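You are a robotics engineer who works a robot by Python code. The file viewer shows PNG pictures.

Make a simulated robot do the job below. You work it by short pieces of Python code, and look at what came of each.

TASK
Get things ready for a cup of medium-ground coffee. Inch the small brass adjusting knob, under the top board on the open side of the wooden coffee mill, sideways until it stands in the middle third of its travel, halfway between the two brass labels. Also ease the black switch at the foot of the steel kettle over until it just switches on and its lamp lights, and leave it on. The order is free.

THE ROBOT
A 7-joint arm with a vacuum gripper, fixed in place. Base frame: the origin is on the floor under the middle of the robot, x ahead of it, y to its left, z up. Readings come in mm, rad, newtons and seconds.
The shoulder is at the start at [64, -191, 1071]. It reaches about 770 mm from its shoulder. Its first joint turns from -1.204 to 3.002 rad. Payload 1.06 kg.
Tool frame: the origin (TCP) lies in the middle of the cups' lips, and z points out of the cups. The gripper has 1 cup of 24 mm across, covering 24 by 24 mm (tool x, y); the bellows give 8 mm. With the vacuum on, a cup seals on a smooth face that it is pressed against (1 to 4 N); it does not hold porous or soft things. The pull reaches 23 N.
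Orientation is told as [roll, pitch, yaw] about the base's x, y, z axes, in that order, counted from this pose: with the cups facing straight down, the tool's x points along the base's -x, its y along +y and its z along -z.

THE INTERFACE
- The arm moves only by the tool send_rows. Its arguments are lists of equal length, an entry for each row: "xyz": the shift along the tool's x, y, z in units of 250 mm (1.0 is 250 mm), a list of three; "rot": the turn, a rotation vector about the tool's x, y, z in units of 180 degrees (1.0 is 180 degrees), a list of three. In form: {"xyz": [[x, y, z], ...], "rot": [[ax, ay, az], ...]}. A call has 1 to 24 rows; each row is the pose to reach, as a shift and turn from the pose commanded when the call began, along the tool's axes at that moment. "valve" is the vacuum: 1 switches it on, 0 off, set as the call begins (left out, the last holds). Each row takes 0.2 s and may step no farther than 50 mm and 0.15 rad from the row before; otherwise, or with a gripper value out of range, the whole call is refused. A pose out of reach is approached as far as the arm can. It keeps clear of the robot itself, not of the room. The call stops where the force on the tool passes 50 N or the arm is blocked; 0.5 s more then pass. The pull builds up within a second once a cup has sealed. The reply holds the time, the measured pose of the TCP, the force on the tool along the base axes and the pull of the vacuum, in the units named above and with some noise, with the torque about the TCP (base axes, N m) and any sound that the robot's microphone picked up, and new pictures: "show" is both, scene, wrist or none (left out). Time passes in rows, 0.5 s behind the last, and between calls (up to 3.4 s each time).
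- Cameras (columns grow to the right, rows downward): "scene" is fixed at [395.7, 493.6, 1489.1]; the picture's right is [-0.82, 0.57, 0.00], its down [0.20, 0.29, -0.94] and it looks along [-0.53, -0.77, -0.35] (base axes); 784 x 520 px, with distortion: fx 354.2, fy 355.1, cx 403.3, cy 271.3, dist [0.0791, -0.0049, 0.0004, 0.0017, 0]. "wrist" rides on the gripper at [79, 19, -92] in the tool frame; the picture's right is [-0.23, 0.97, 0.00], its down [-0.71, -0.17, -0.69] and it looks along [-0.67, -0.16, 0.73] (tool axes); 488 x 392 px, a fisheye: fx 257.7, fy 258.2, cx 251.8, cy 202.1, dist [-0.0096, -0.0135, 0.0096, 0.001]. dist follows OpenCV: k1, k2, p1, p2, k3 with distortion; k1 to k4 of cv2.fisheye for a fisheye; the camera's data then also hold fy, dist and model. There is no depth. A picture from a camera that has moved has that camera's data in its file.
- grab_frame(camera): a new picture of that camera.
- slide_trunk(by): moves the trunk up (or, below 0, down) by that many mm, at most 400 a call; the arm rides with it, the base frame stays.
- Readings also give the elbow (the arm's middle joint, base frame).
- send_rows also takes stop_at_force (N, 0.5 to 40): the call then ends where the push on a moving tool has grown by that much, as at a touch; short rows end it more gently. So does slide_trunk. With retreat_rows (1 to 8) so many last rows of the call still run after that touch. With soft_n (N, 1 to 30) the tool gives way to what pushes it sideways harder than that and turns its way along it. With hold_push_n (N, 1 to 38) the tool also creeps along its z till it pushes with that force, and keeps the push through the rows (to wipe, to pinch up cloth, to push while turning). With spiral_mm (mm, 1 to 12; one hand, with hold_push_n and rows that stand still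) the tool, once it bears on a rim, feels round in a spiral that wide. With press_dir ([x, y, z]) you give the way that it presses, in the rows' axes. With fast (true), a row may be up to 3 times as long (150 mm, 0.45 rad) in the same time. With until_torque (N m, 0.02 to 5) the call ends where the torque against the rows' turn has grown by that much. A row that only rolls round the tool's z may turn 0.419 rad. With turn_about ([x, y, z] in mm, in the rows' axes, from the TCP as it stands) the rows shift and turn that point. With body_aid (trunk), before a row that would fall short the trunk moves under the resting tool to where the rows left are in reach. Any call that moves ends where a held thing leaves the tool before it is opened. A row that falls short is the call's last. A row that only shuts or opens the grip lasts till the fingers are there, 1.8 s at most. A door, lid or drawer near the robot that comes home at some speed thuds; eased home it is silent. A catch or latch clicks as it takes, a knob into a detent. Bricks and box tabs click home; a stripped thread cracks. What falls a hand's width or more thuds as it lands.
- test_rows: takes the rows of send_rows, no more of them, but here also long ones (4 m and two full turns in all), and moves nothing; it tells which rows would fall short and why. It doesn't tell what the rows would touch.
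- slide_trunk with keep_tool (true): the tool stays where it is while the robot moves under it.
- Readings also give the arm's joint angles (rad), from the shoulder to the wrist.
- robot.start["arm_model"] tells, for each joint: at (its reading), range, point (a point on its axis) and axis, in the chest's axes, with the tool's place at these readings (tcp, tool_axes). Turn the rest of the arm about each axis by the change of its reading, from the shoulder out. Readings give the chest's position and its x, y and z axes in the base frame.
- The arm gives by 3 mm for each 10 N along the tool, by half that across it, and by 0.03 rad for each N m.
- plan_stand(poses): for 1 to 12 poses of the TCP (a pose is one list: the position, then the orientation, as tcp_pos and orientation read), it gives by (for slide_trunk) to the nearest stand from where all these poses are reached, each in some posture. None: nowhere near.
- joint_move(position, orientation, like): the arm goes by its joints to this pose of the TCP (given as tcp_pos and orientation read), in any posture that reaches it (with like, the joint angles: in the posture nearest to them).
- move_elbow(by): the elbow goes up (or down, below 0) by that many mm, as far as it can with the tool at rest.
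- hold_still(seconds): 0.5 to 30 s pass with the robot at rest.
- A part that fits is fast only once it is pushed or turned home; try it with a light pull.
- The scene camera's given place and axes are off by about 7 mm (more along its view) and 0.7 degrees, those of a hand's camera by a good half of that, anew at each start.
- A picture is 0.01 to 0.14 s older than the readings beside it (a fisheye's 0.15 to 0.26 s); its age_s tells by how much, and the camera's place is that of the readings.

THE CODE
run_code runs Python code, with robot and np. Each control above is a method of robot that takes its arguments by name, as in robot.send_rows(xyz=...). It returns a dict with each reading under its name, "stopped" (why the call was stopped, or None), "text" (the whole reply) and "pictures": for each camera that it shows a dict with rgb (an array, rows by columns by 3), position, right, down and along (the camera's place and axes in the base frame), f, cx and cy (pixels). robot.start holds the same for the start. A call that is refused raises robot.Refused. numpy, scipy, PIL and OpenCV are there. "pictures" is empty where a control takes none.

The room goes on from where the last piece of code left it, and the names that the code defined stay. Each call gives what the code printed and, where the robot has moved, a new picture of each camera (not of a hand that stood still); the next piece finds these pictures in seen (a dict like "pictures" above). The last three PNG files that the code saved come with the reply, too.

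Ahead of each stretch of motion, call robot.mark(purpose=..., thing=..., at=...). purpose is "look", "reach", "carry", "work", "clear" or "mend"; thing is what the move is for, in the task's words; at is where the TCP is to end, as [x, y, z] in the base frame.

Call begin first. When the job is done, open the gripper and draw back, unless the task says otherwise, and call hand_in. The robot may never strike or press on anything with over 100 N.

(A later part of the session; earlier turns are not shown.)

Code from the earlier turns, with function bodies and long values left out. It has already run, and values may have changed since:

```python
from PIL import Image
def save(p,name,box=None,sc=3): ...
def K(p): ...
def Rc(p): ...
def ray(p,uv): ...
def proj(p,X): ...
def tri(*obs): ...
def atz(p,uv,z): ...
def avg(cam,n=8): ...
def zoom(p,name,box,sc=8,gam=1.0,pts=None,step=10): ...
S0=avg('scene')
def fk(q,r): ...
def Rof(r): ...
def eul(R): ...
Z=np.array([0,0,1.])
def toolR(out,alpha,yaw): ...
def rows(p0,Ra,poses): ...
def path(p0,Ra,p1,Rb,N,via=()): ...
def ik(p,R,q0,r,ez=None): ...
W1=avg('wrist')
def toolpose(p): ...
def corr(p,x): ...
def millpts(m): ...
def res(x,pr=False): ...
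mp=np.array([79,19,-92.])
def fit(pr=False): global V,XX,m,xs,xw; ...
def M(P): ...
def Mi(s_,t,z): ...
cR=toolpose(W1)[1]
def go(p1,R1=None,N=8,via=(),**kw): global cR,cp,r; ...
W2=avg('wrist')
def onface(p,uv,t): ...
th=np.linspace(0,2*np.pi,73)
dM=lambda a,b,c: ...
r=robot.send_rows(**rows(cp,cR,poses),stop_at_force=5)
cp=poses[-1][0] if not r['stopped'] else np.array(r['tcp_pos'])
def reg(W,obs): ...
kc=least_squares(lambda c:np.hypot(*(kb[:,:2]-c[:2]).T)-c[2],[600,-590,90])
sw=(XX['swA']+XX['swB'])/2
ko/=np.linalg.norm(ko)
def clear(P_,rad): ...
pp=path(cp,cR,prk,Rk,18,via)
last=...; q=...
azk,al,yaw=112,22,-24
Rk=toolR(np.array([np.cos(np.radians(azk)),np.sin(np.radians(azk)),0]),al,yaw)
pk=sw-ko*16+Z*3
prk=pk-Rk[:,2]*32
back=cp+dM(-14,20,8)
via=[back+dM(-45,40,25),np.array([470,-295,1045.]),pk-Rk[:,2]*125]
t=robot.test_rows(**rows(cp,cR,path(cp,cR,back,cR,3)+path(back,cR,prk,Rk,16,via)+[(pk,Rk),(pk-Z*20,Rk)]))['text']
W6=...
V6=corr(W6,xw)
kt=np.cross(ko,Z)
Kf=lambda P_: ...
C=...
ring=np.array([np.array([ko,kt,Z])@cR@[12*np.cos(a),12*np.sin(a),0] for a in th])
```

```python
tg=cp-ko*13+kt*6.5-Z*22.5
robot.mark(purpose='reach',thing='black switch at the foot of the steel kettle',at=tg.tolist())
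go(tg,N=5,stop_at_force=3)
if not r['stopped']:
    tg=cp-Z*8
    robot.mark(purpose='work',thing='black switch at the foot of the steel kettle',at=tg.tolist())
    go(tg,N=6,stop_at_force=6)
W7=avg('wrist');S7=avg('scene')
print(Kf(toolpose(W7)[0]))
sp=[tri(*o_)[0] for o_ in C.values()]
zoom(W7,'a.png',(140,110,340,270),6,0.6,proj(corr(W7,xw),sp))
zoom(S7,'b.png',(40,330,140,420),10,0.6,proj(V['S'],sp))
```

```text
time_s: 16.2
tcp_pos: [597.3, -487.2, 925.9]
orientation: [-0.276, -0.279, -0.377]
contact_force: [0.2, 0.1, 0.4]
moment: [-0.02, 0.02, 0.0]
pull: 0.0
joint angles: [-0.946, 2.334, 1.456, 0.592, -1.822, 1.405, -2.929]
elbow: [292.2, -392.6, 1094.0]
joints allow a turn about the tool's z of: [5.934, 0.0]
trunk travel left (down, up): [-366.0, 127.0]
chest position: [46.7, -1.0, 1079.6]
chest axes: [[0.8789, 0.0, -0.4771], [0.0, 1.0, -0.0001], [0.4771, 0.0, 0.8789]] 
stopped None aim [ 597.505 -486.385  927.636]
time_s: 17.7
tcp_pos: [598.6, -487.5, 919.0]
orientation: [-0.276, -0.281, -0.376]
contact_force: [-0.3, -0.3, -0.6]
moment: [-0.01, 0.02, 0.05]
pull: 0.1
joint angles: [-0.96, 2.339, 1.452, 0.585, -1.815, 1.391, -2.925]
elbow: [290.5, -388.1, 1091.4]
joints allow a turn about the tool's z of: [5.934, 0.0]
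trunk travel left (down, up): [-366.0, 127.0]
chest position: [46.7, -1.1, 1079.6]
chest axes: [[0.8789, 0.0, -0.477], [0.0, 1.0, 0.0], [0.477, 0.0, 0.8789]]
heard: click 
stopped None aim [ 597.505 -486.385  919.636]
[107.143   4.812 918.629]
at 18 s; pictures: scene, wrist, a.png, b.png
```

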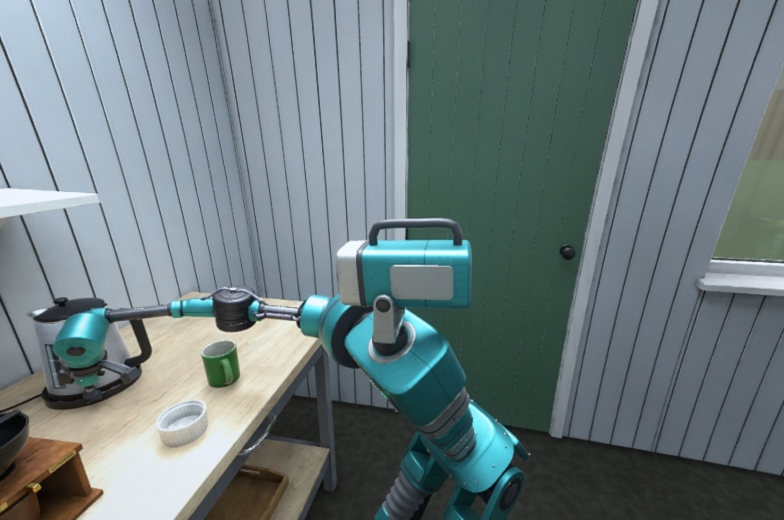

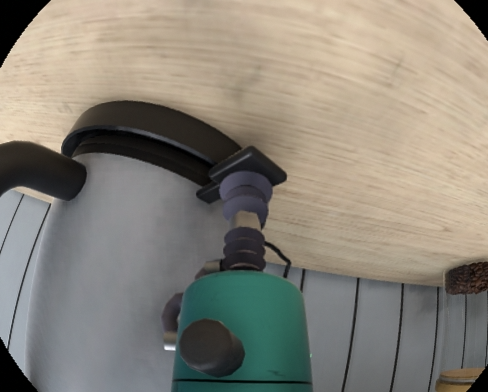

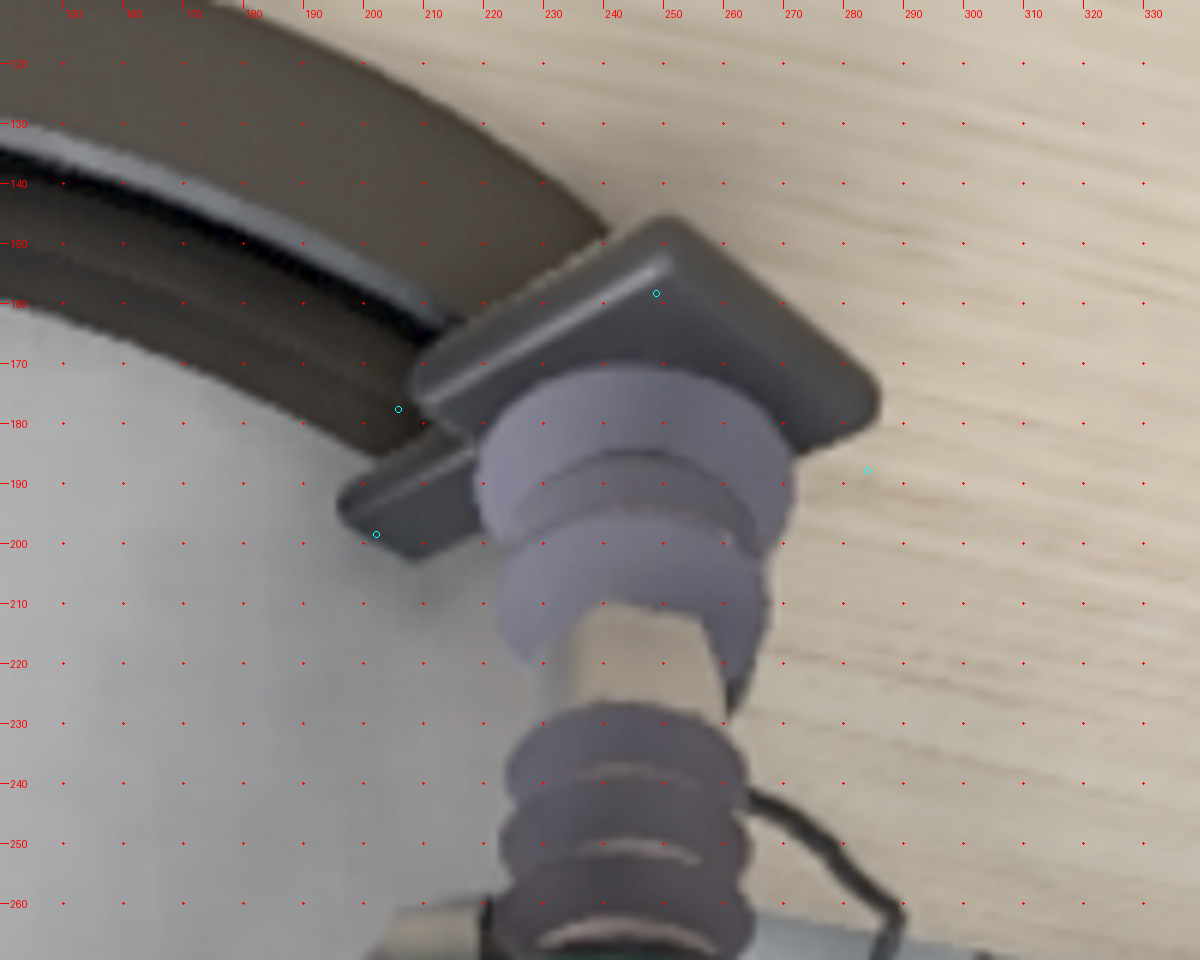

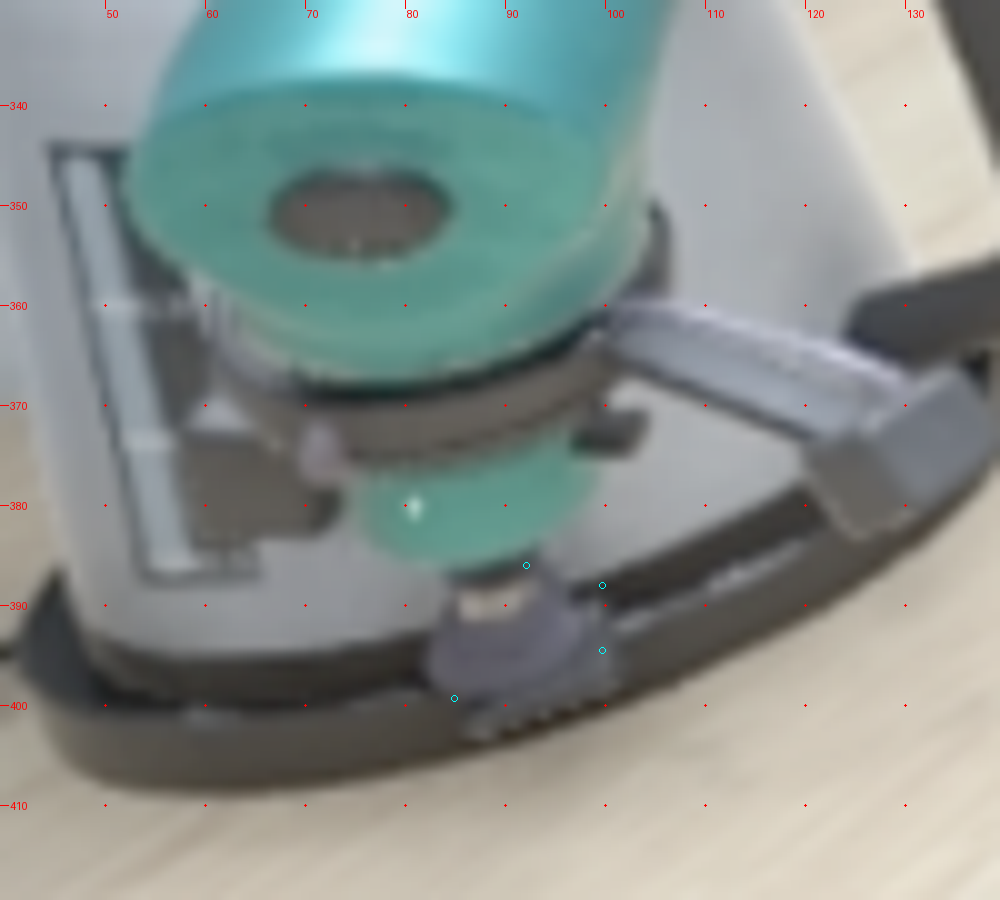

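```python
zoom(S7,'a.png',(20,285,160,420),7,0.7)
zoom(W7,'b.png',(0,80,320,392),3.5,0.6,step=50)
V7=corr(W7,xw)
for k,o_ in {'A':[(V7,(251,149.5)),(V['S'],(102,397))],'B':[(V7,(285,178)),(V['S'],(86.7,402))]}.items():
    X_,e=tri(*o_);print(k,Kf(X_),e)
ims=[Image.fromarray(((w['rgb'][70:260,0:130]/255.)**.6*255).astype(np.uint8)).rotate(180).resize((520,760),Image.BICUBIC) for w in (W1,W2)]
o=Image.new('RGB',(1040,760));o.paste(ims[0],(0,0));o.paste(ims[1],(520,0));o.save('c.png')
```

```text
A [127.003 -12.898 912.351] [1.9, 1.9]
B [124.411  12.075 910.877] [1.3, 1.3]
at 18 s; pictures: a.png, b.png, c.png
```

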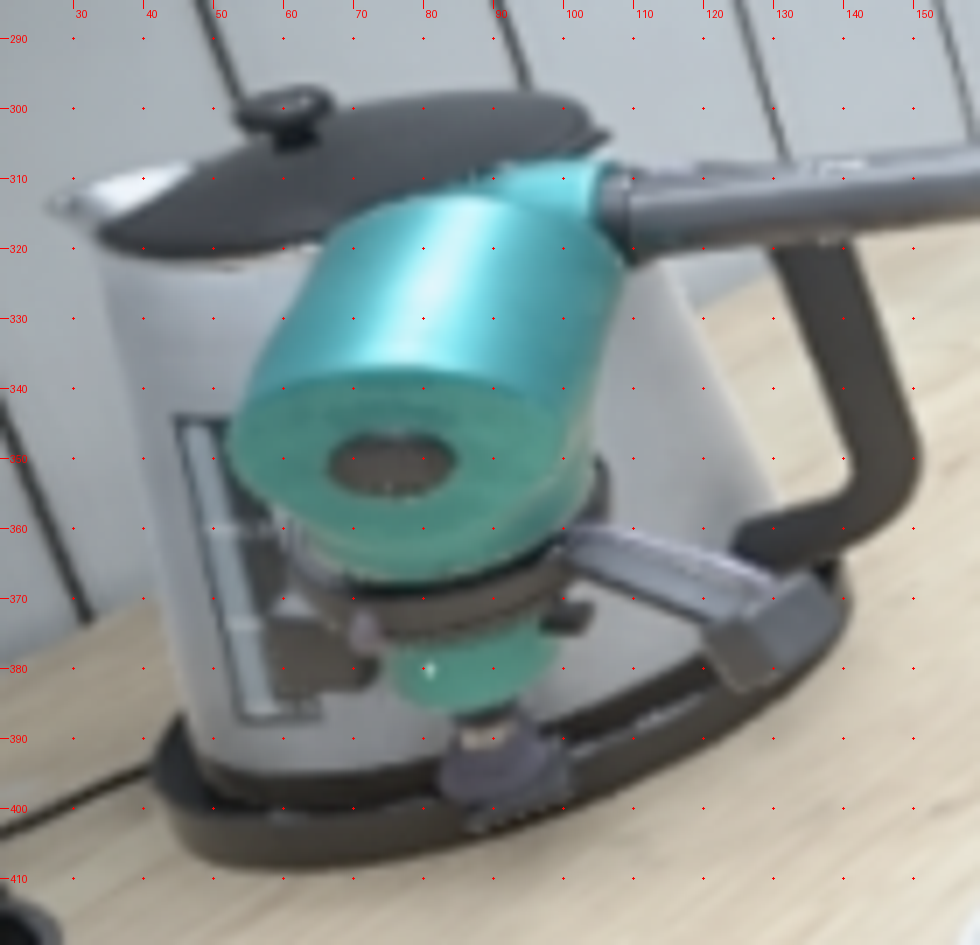

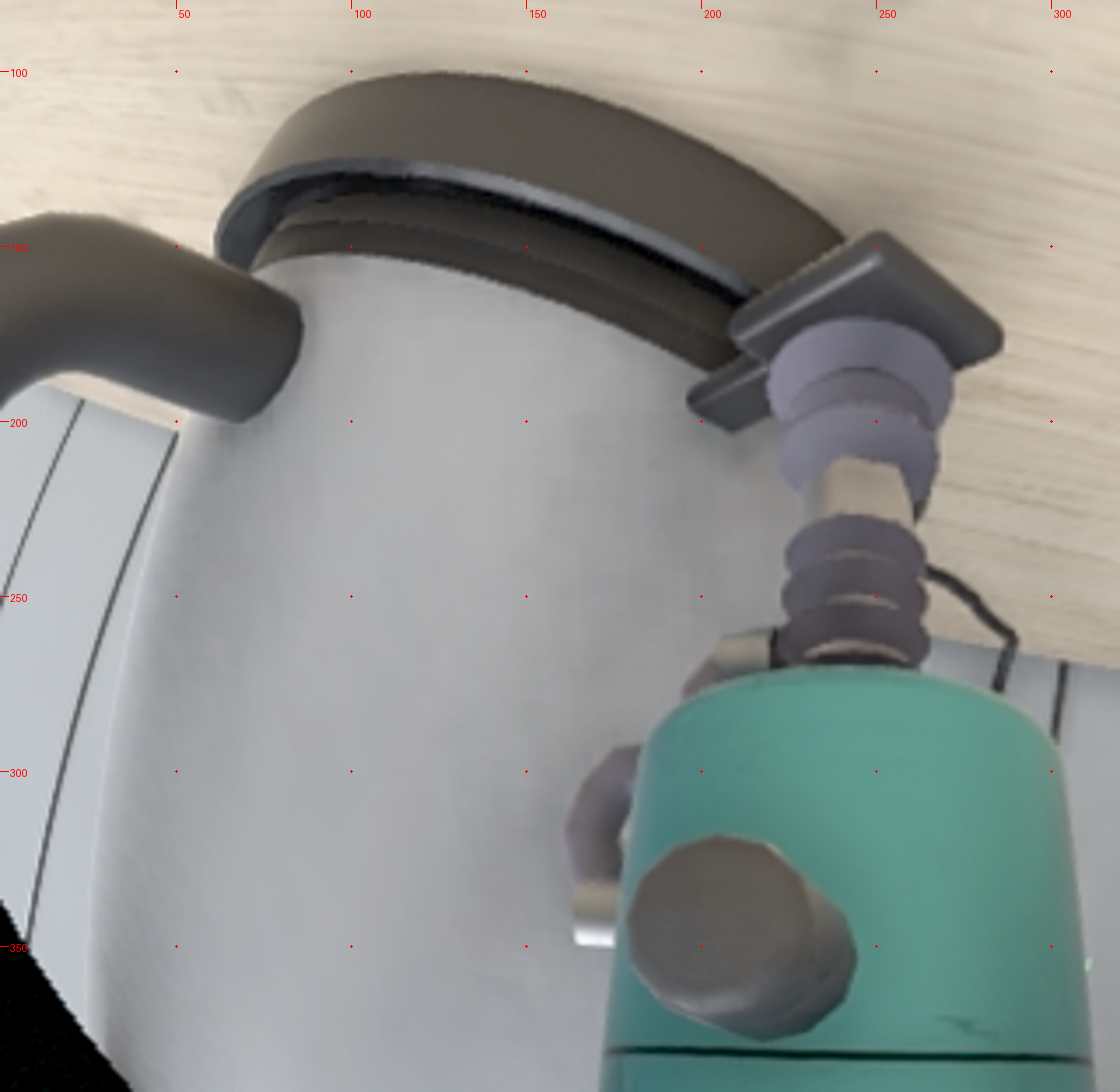

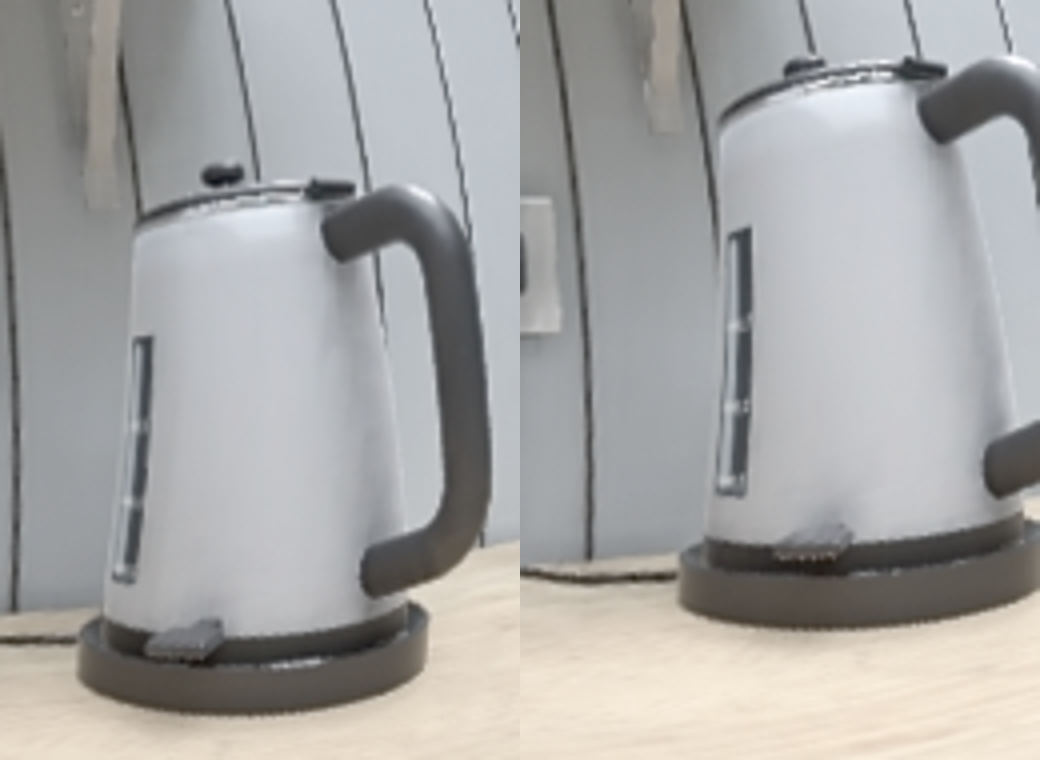

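```python
h=robot.hold_still(seconds=1);print(h['text'])
W8=avg('wrist');S8=avg('scene')
zoom(W8,'a.png',(140,110,340,270),6,0.6,proj(corr(W8,xw),sp))
zoom(S8,'b.png',(20,285,160,420),7,0.7)
```

```text
time_s: 18.7
tcp_pos: [598.6, -487.5, 919.2]
orientation: [-0.274, -0.282, -0.376]
contact_force: [0.5, -0.4, 0.4]
mean force: [-0.06, 0.16, -0.18]
moment: [-0.04, 0.04, 0.01]
pull: 0.1
joint angles: [-0.96, 2.339, 1.452, 0.585, -1.817, 1.391, -2.925]
elbow: [290.5, -388.1, 1091.4]
trunk travel left (down, up): [-366.0, 127.0]
chest position: [46.6, -1.1, 1079.7]
chest axes: [[0.8789, 0.0, -0.477], [0.0, 1.0, 0.0], [0.477, 0.0, 0.8789]]
at 19 s; pictures: scene, wrist, a.png, b.png
```

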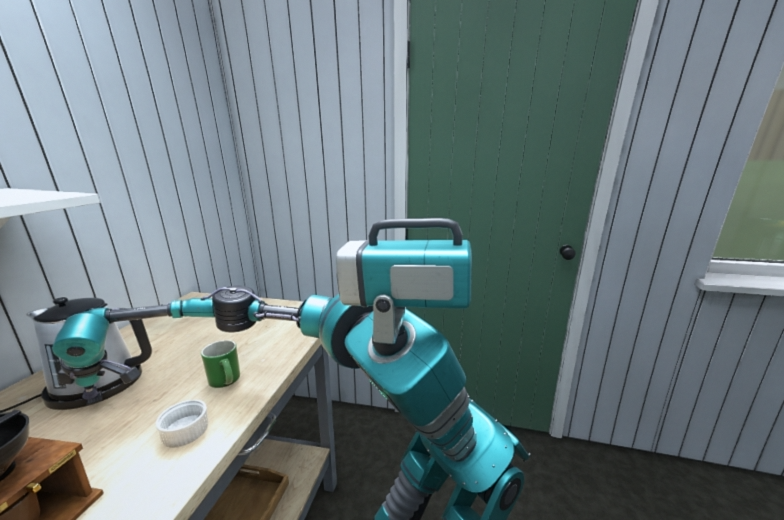

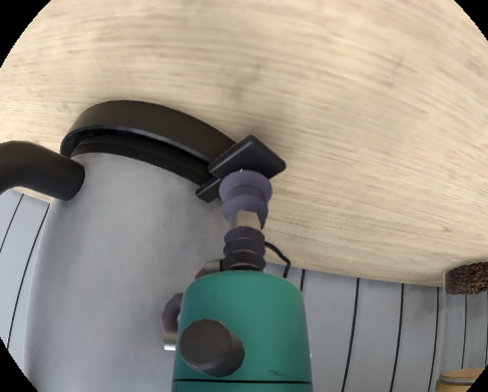

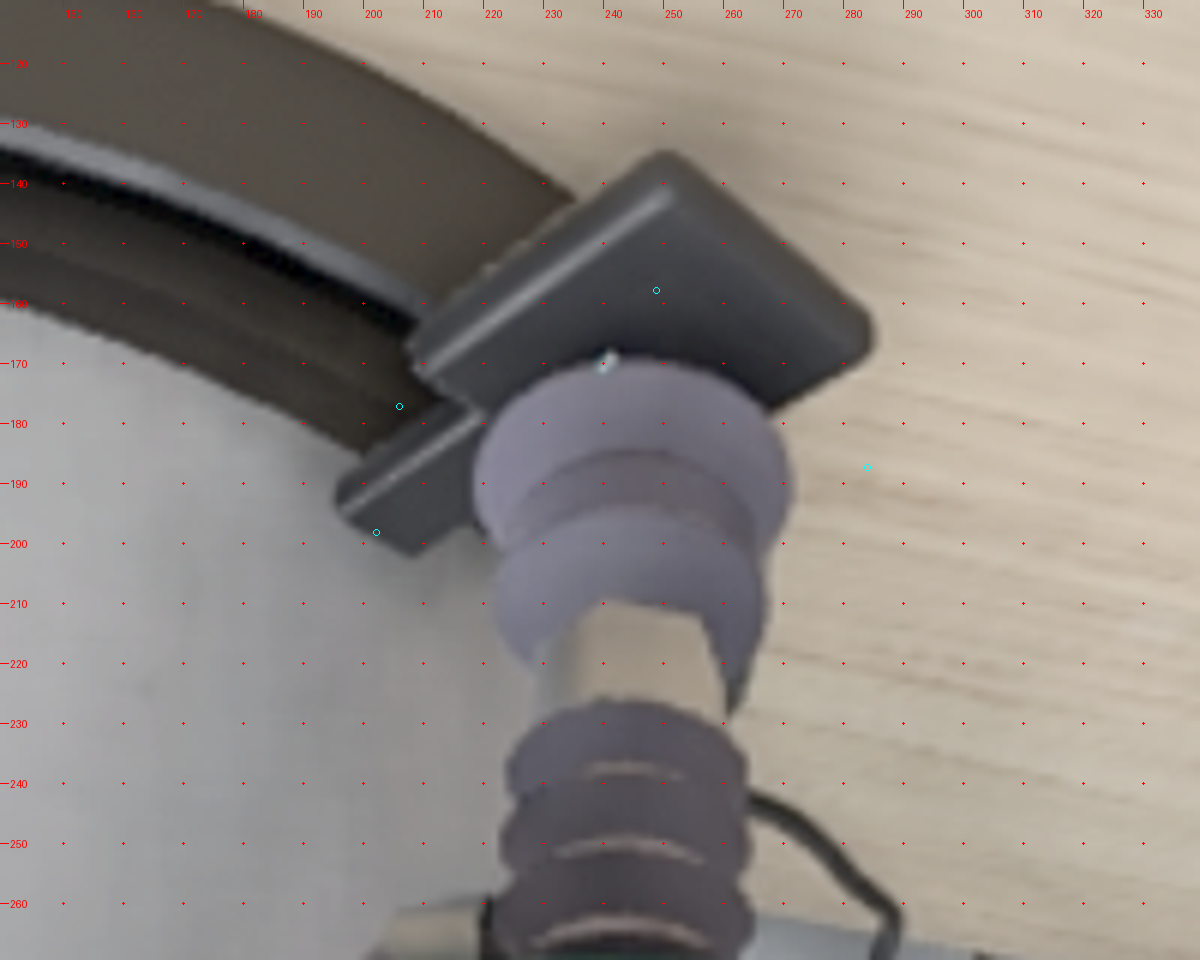

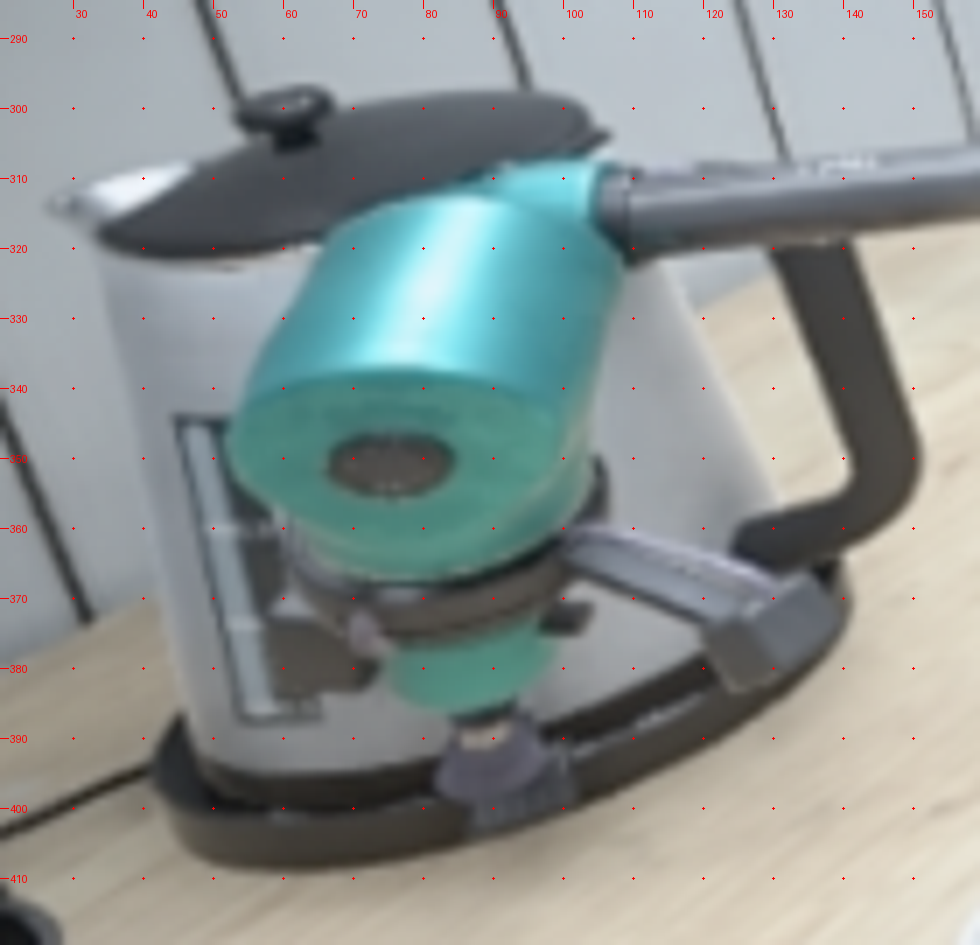

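```python
tg=cp+np.array([-55,60,85.])
robot.mark(purpose='clear',thing='black switch at the foot of the steel kettle',at=tg.tolist())
go(tg,N=7,via=[cp-cR[:,2]*55])
W9=avg('wrist');S9=avg('scene')
zoom(W9,'a.png',(60,40,320,260),4.5,0.7,proj(corr(W9,xw),sp),step=20)
zoom(S9,'b.png',(20,285,160,420),7,0.7)
```

```text
time_s: 20.5
tcp_pos: [540.8, -427.9, 1002.4]
orientation: [-0.276, -0.282, -0.376]
contact_force: [0.0, -0.6, -1.1]
moment: [0.03, 0.0, 0.0]
pull: 0.0
joint angles: [-0.74, 2.152, 1.452, 1.127, -1.854, 1.679, -2.651]
elbow: [246.4, -426.6, 1129.9]
joints allow a turn about the tool's z of: [5.76, -0.349]
trunk travel left (down, up): [-366.0, 127.0]
chest position: [46.5, -1.1, 1079.8]
chest axes: [[0.8791, 0.0, -0.4767], [0.0, 1.0, 0.0], [0.4767, 0.0, 0.8791]] 
stopped None aim [ 542.505 -426.385 1004.636]
at 20 s; pictures: scene, wrist, a.png, b.png
```

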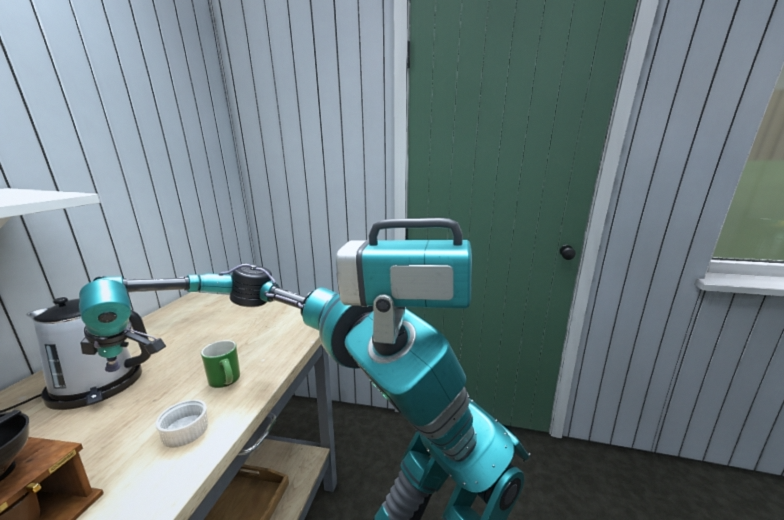

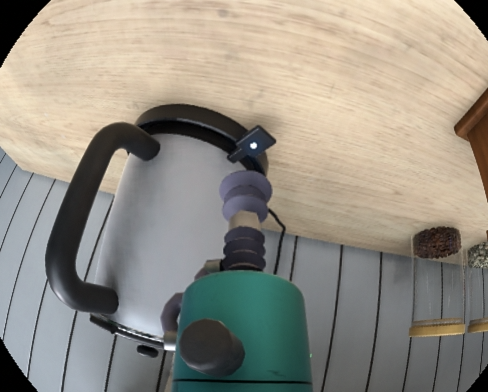

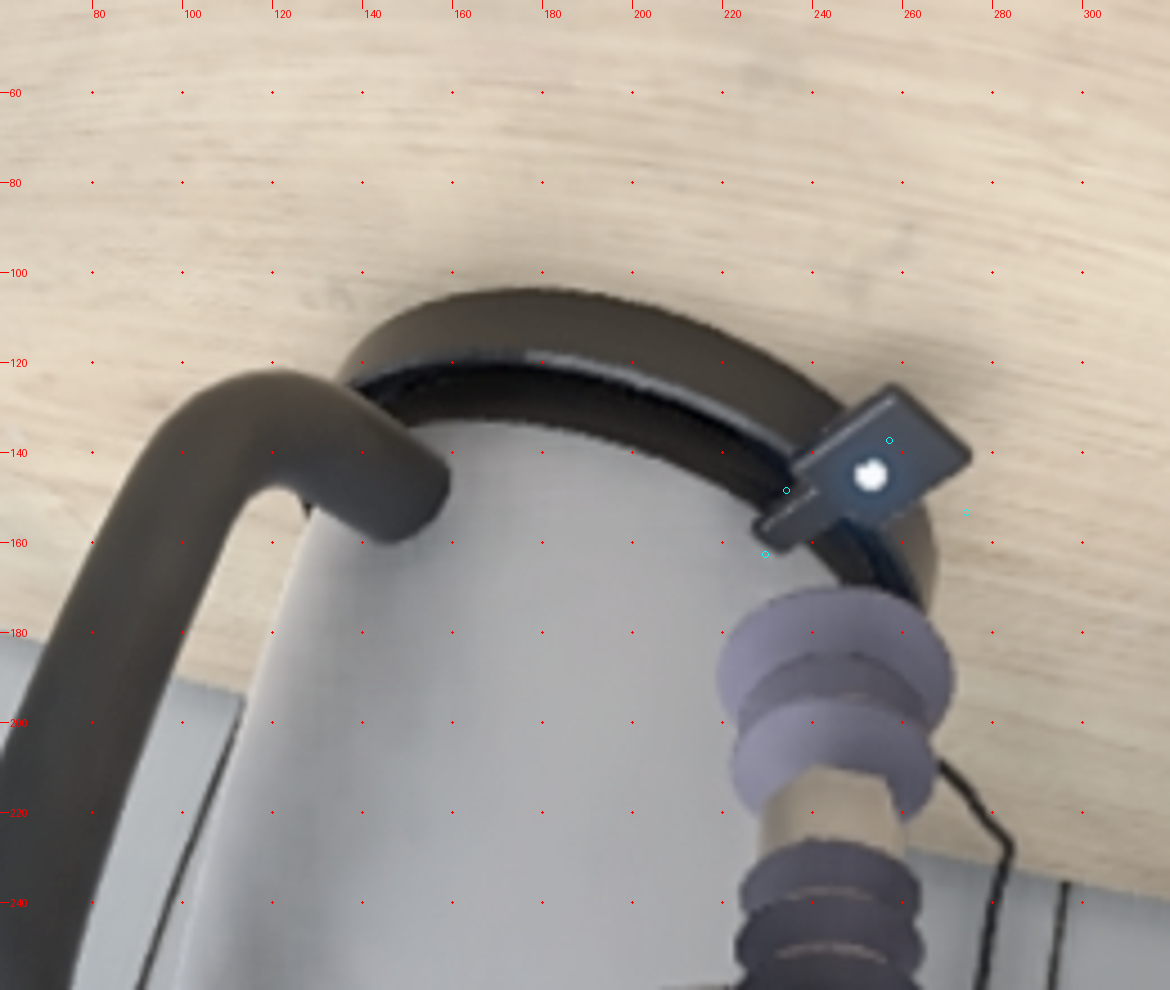

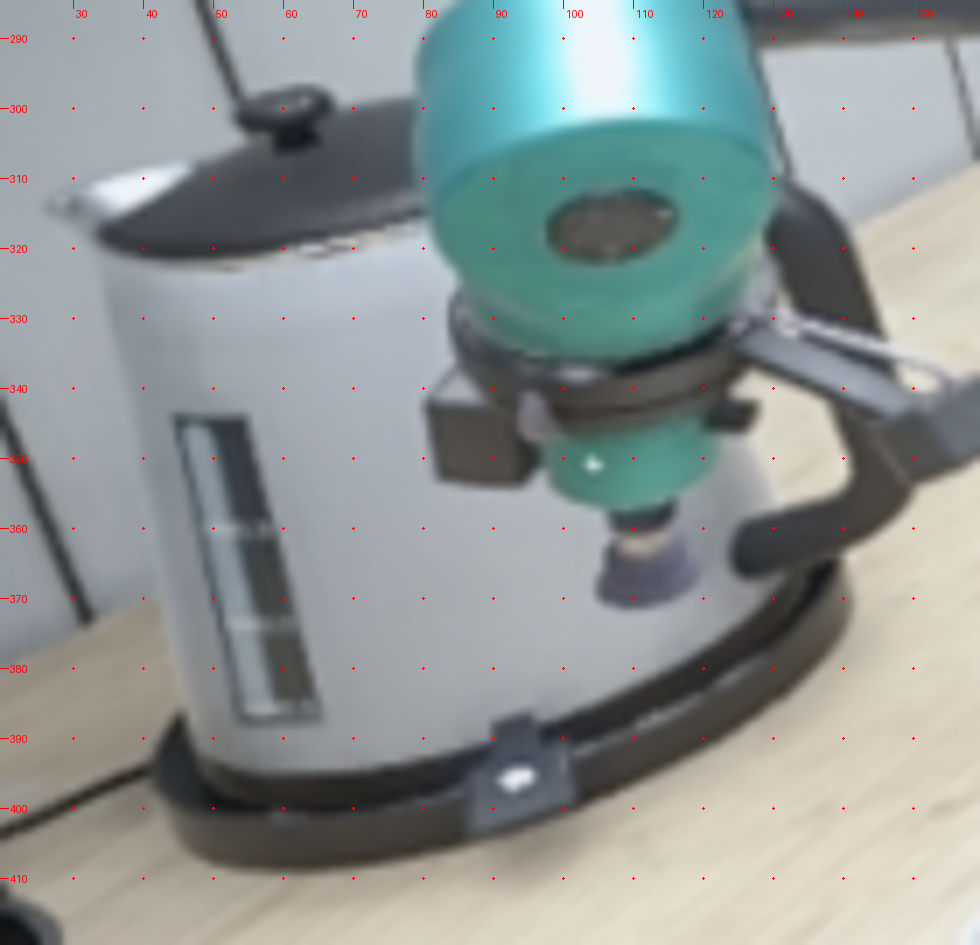

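```python
zoom(S9,'a.png',(0,430,110,520),10,0.8,proj(V['S'],[*millpts(m).values(),XX['basenear'],Mi(71,14.3,-5.6)]))
o=Image.new('RGB',(1120,1000))
for i,p in enumerate((S0,S9)): o.paste(Image.fromarray(p['rgb'][330:455,0:280]).resize((1120,500),Image.BICUBIC),(0,500*i))
o.save('b.png')
```

```text
at 20 s; pictures: a.png, b.png
```

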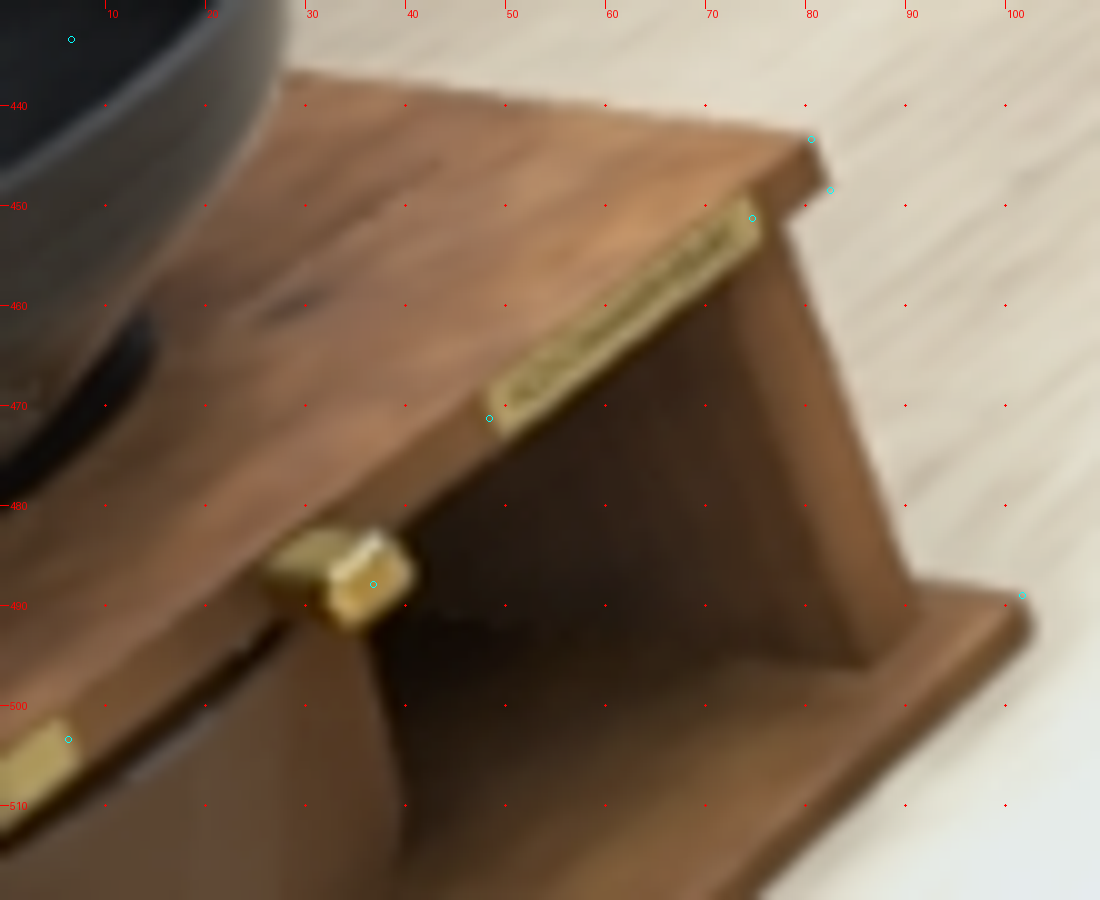

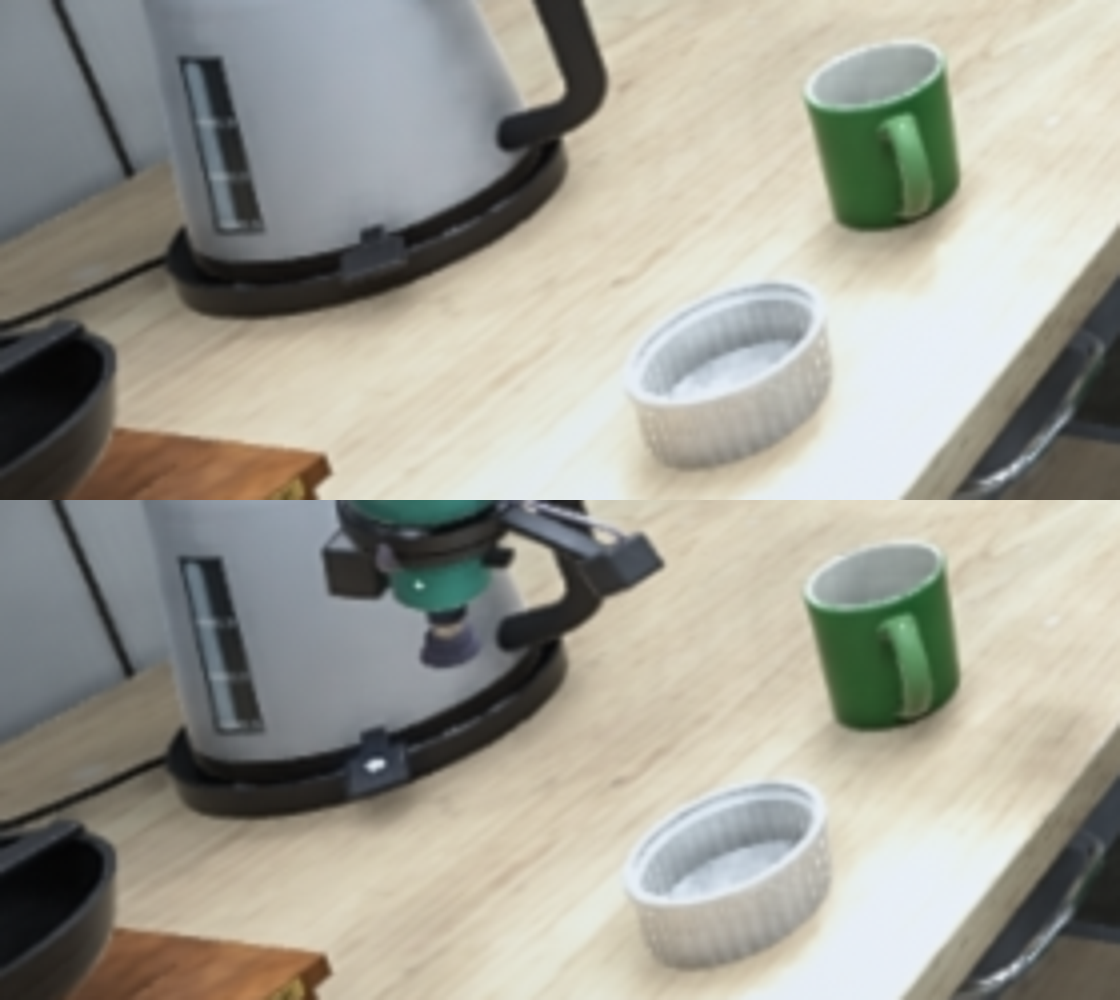

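Request:
hand_in()

```text
Handed in.
```

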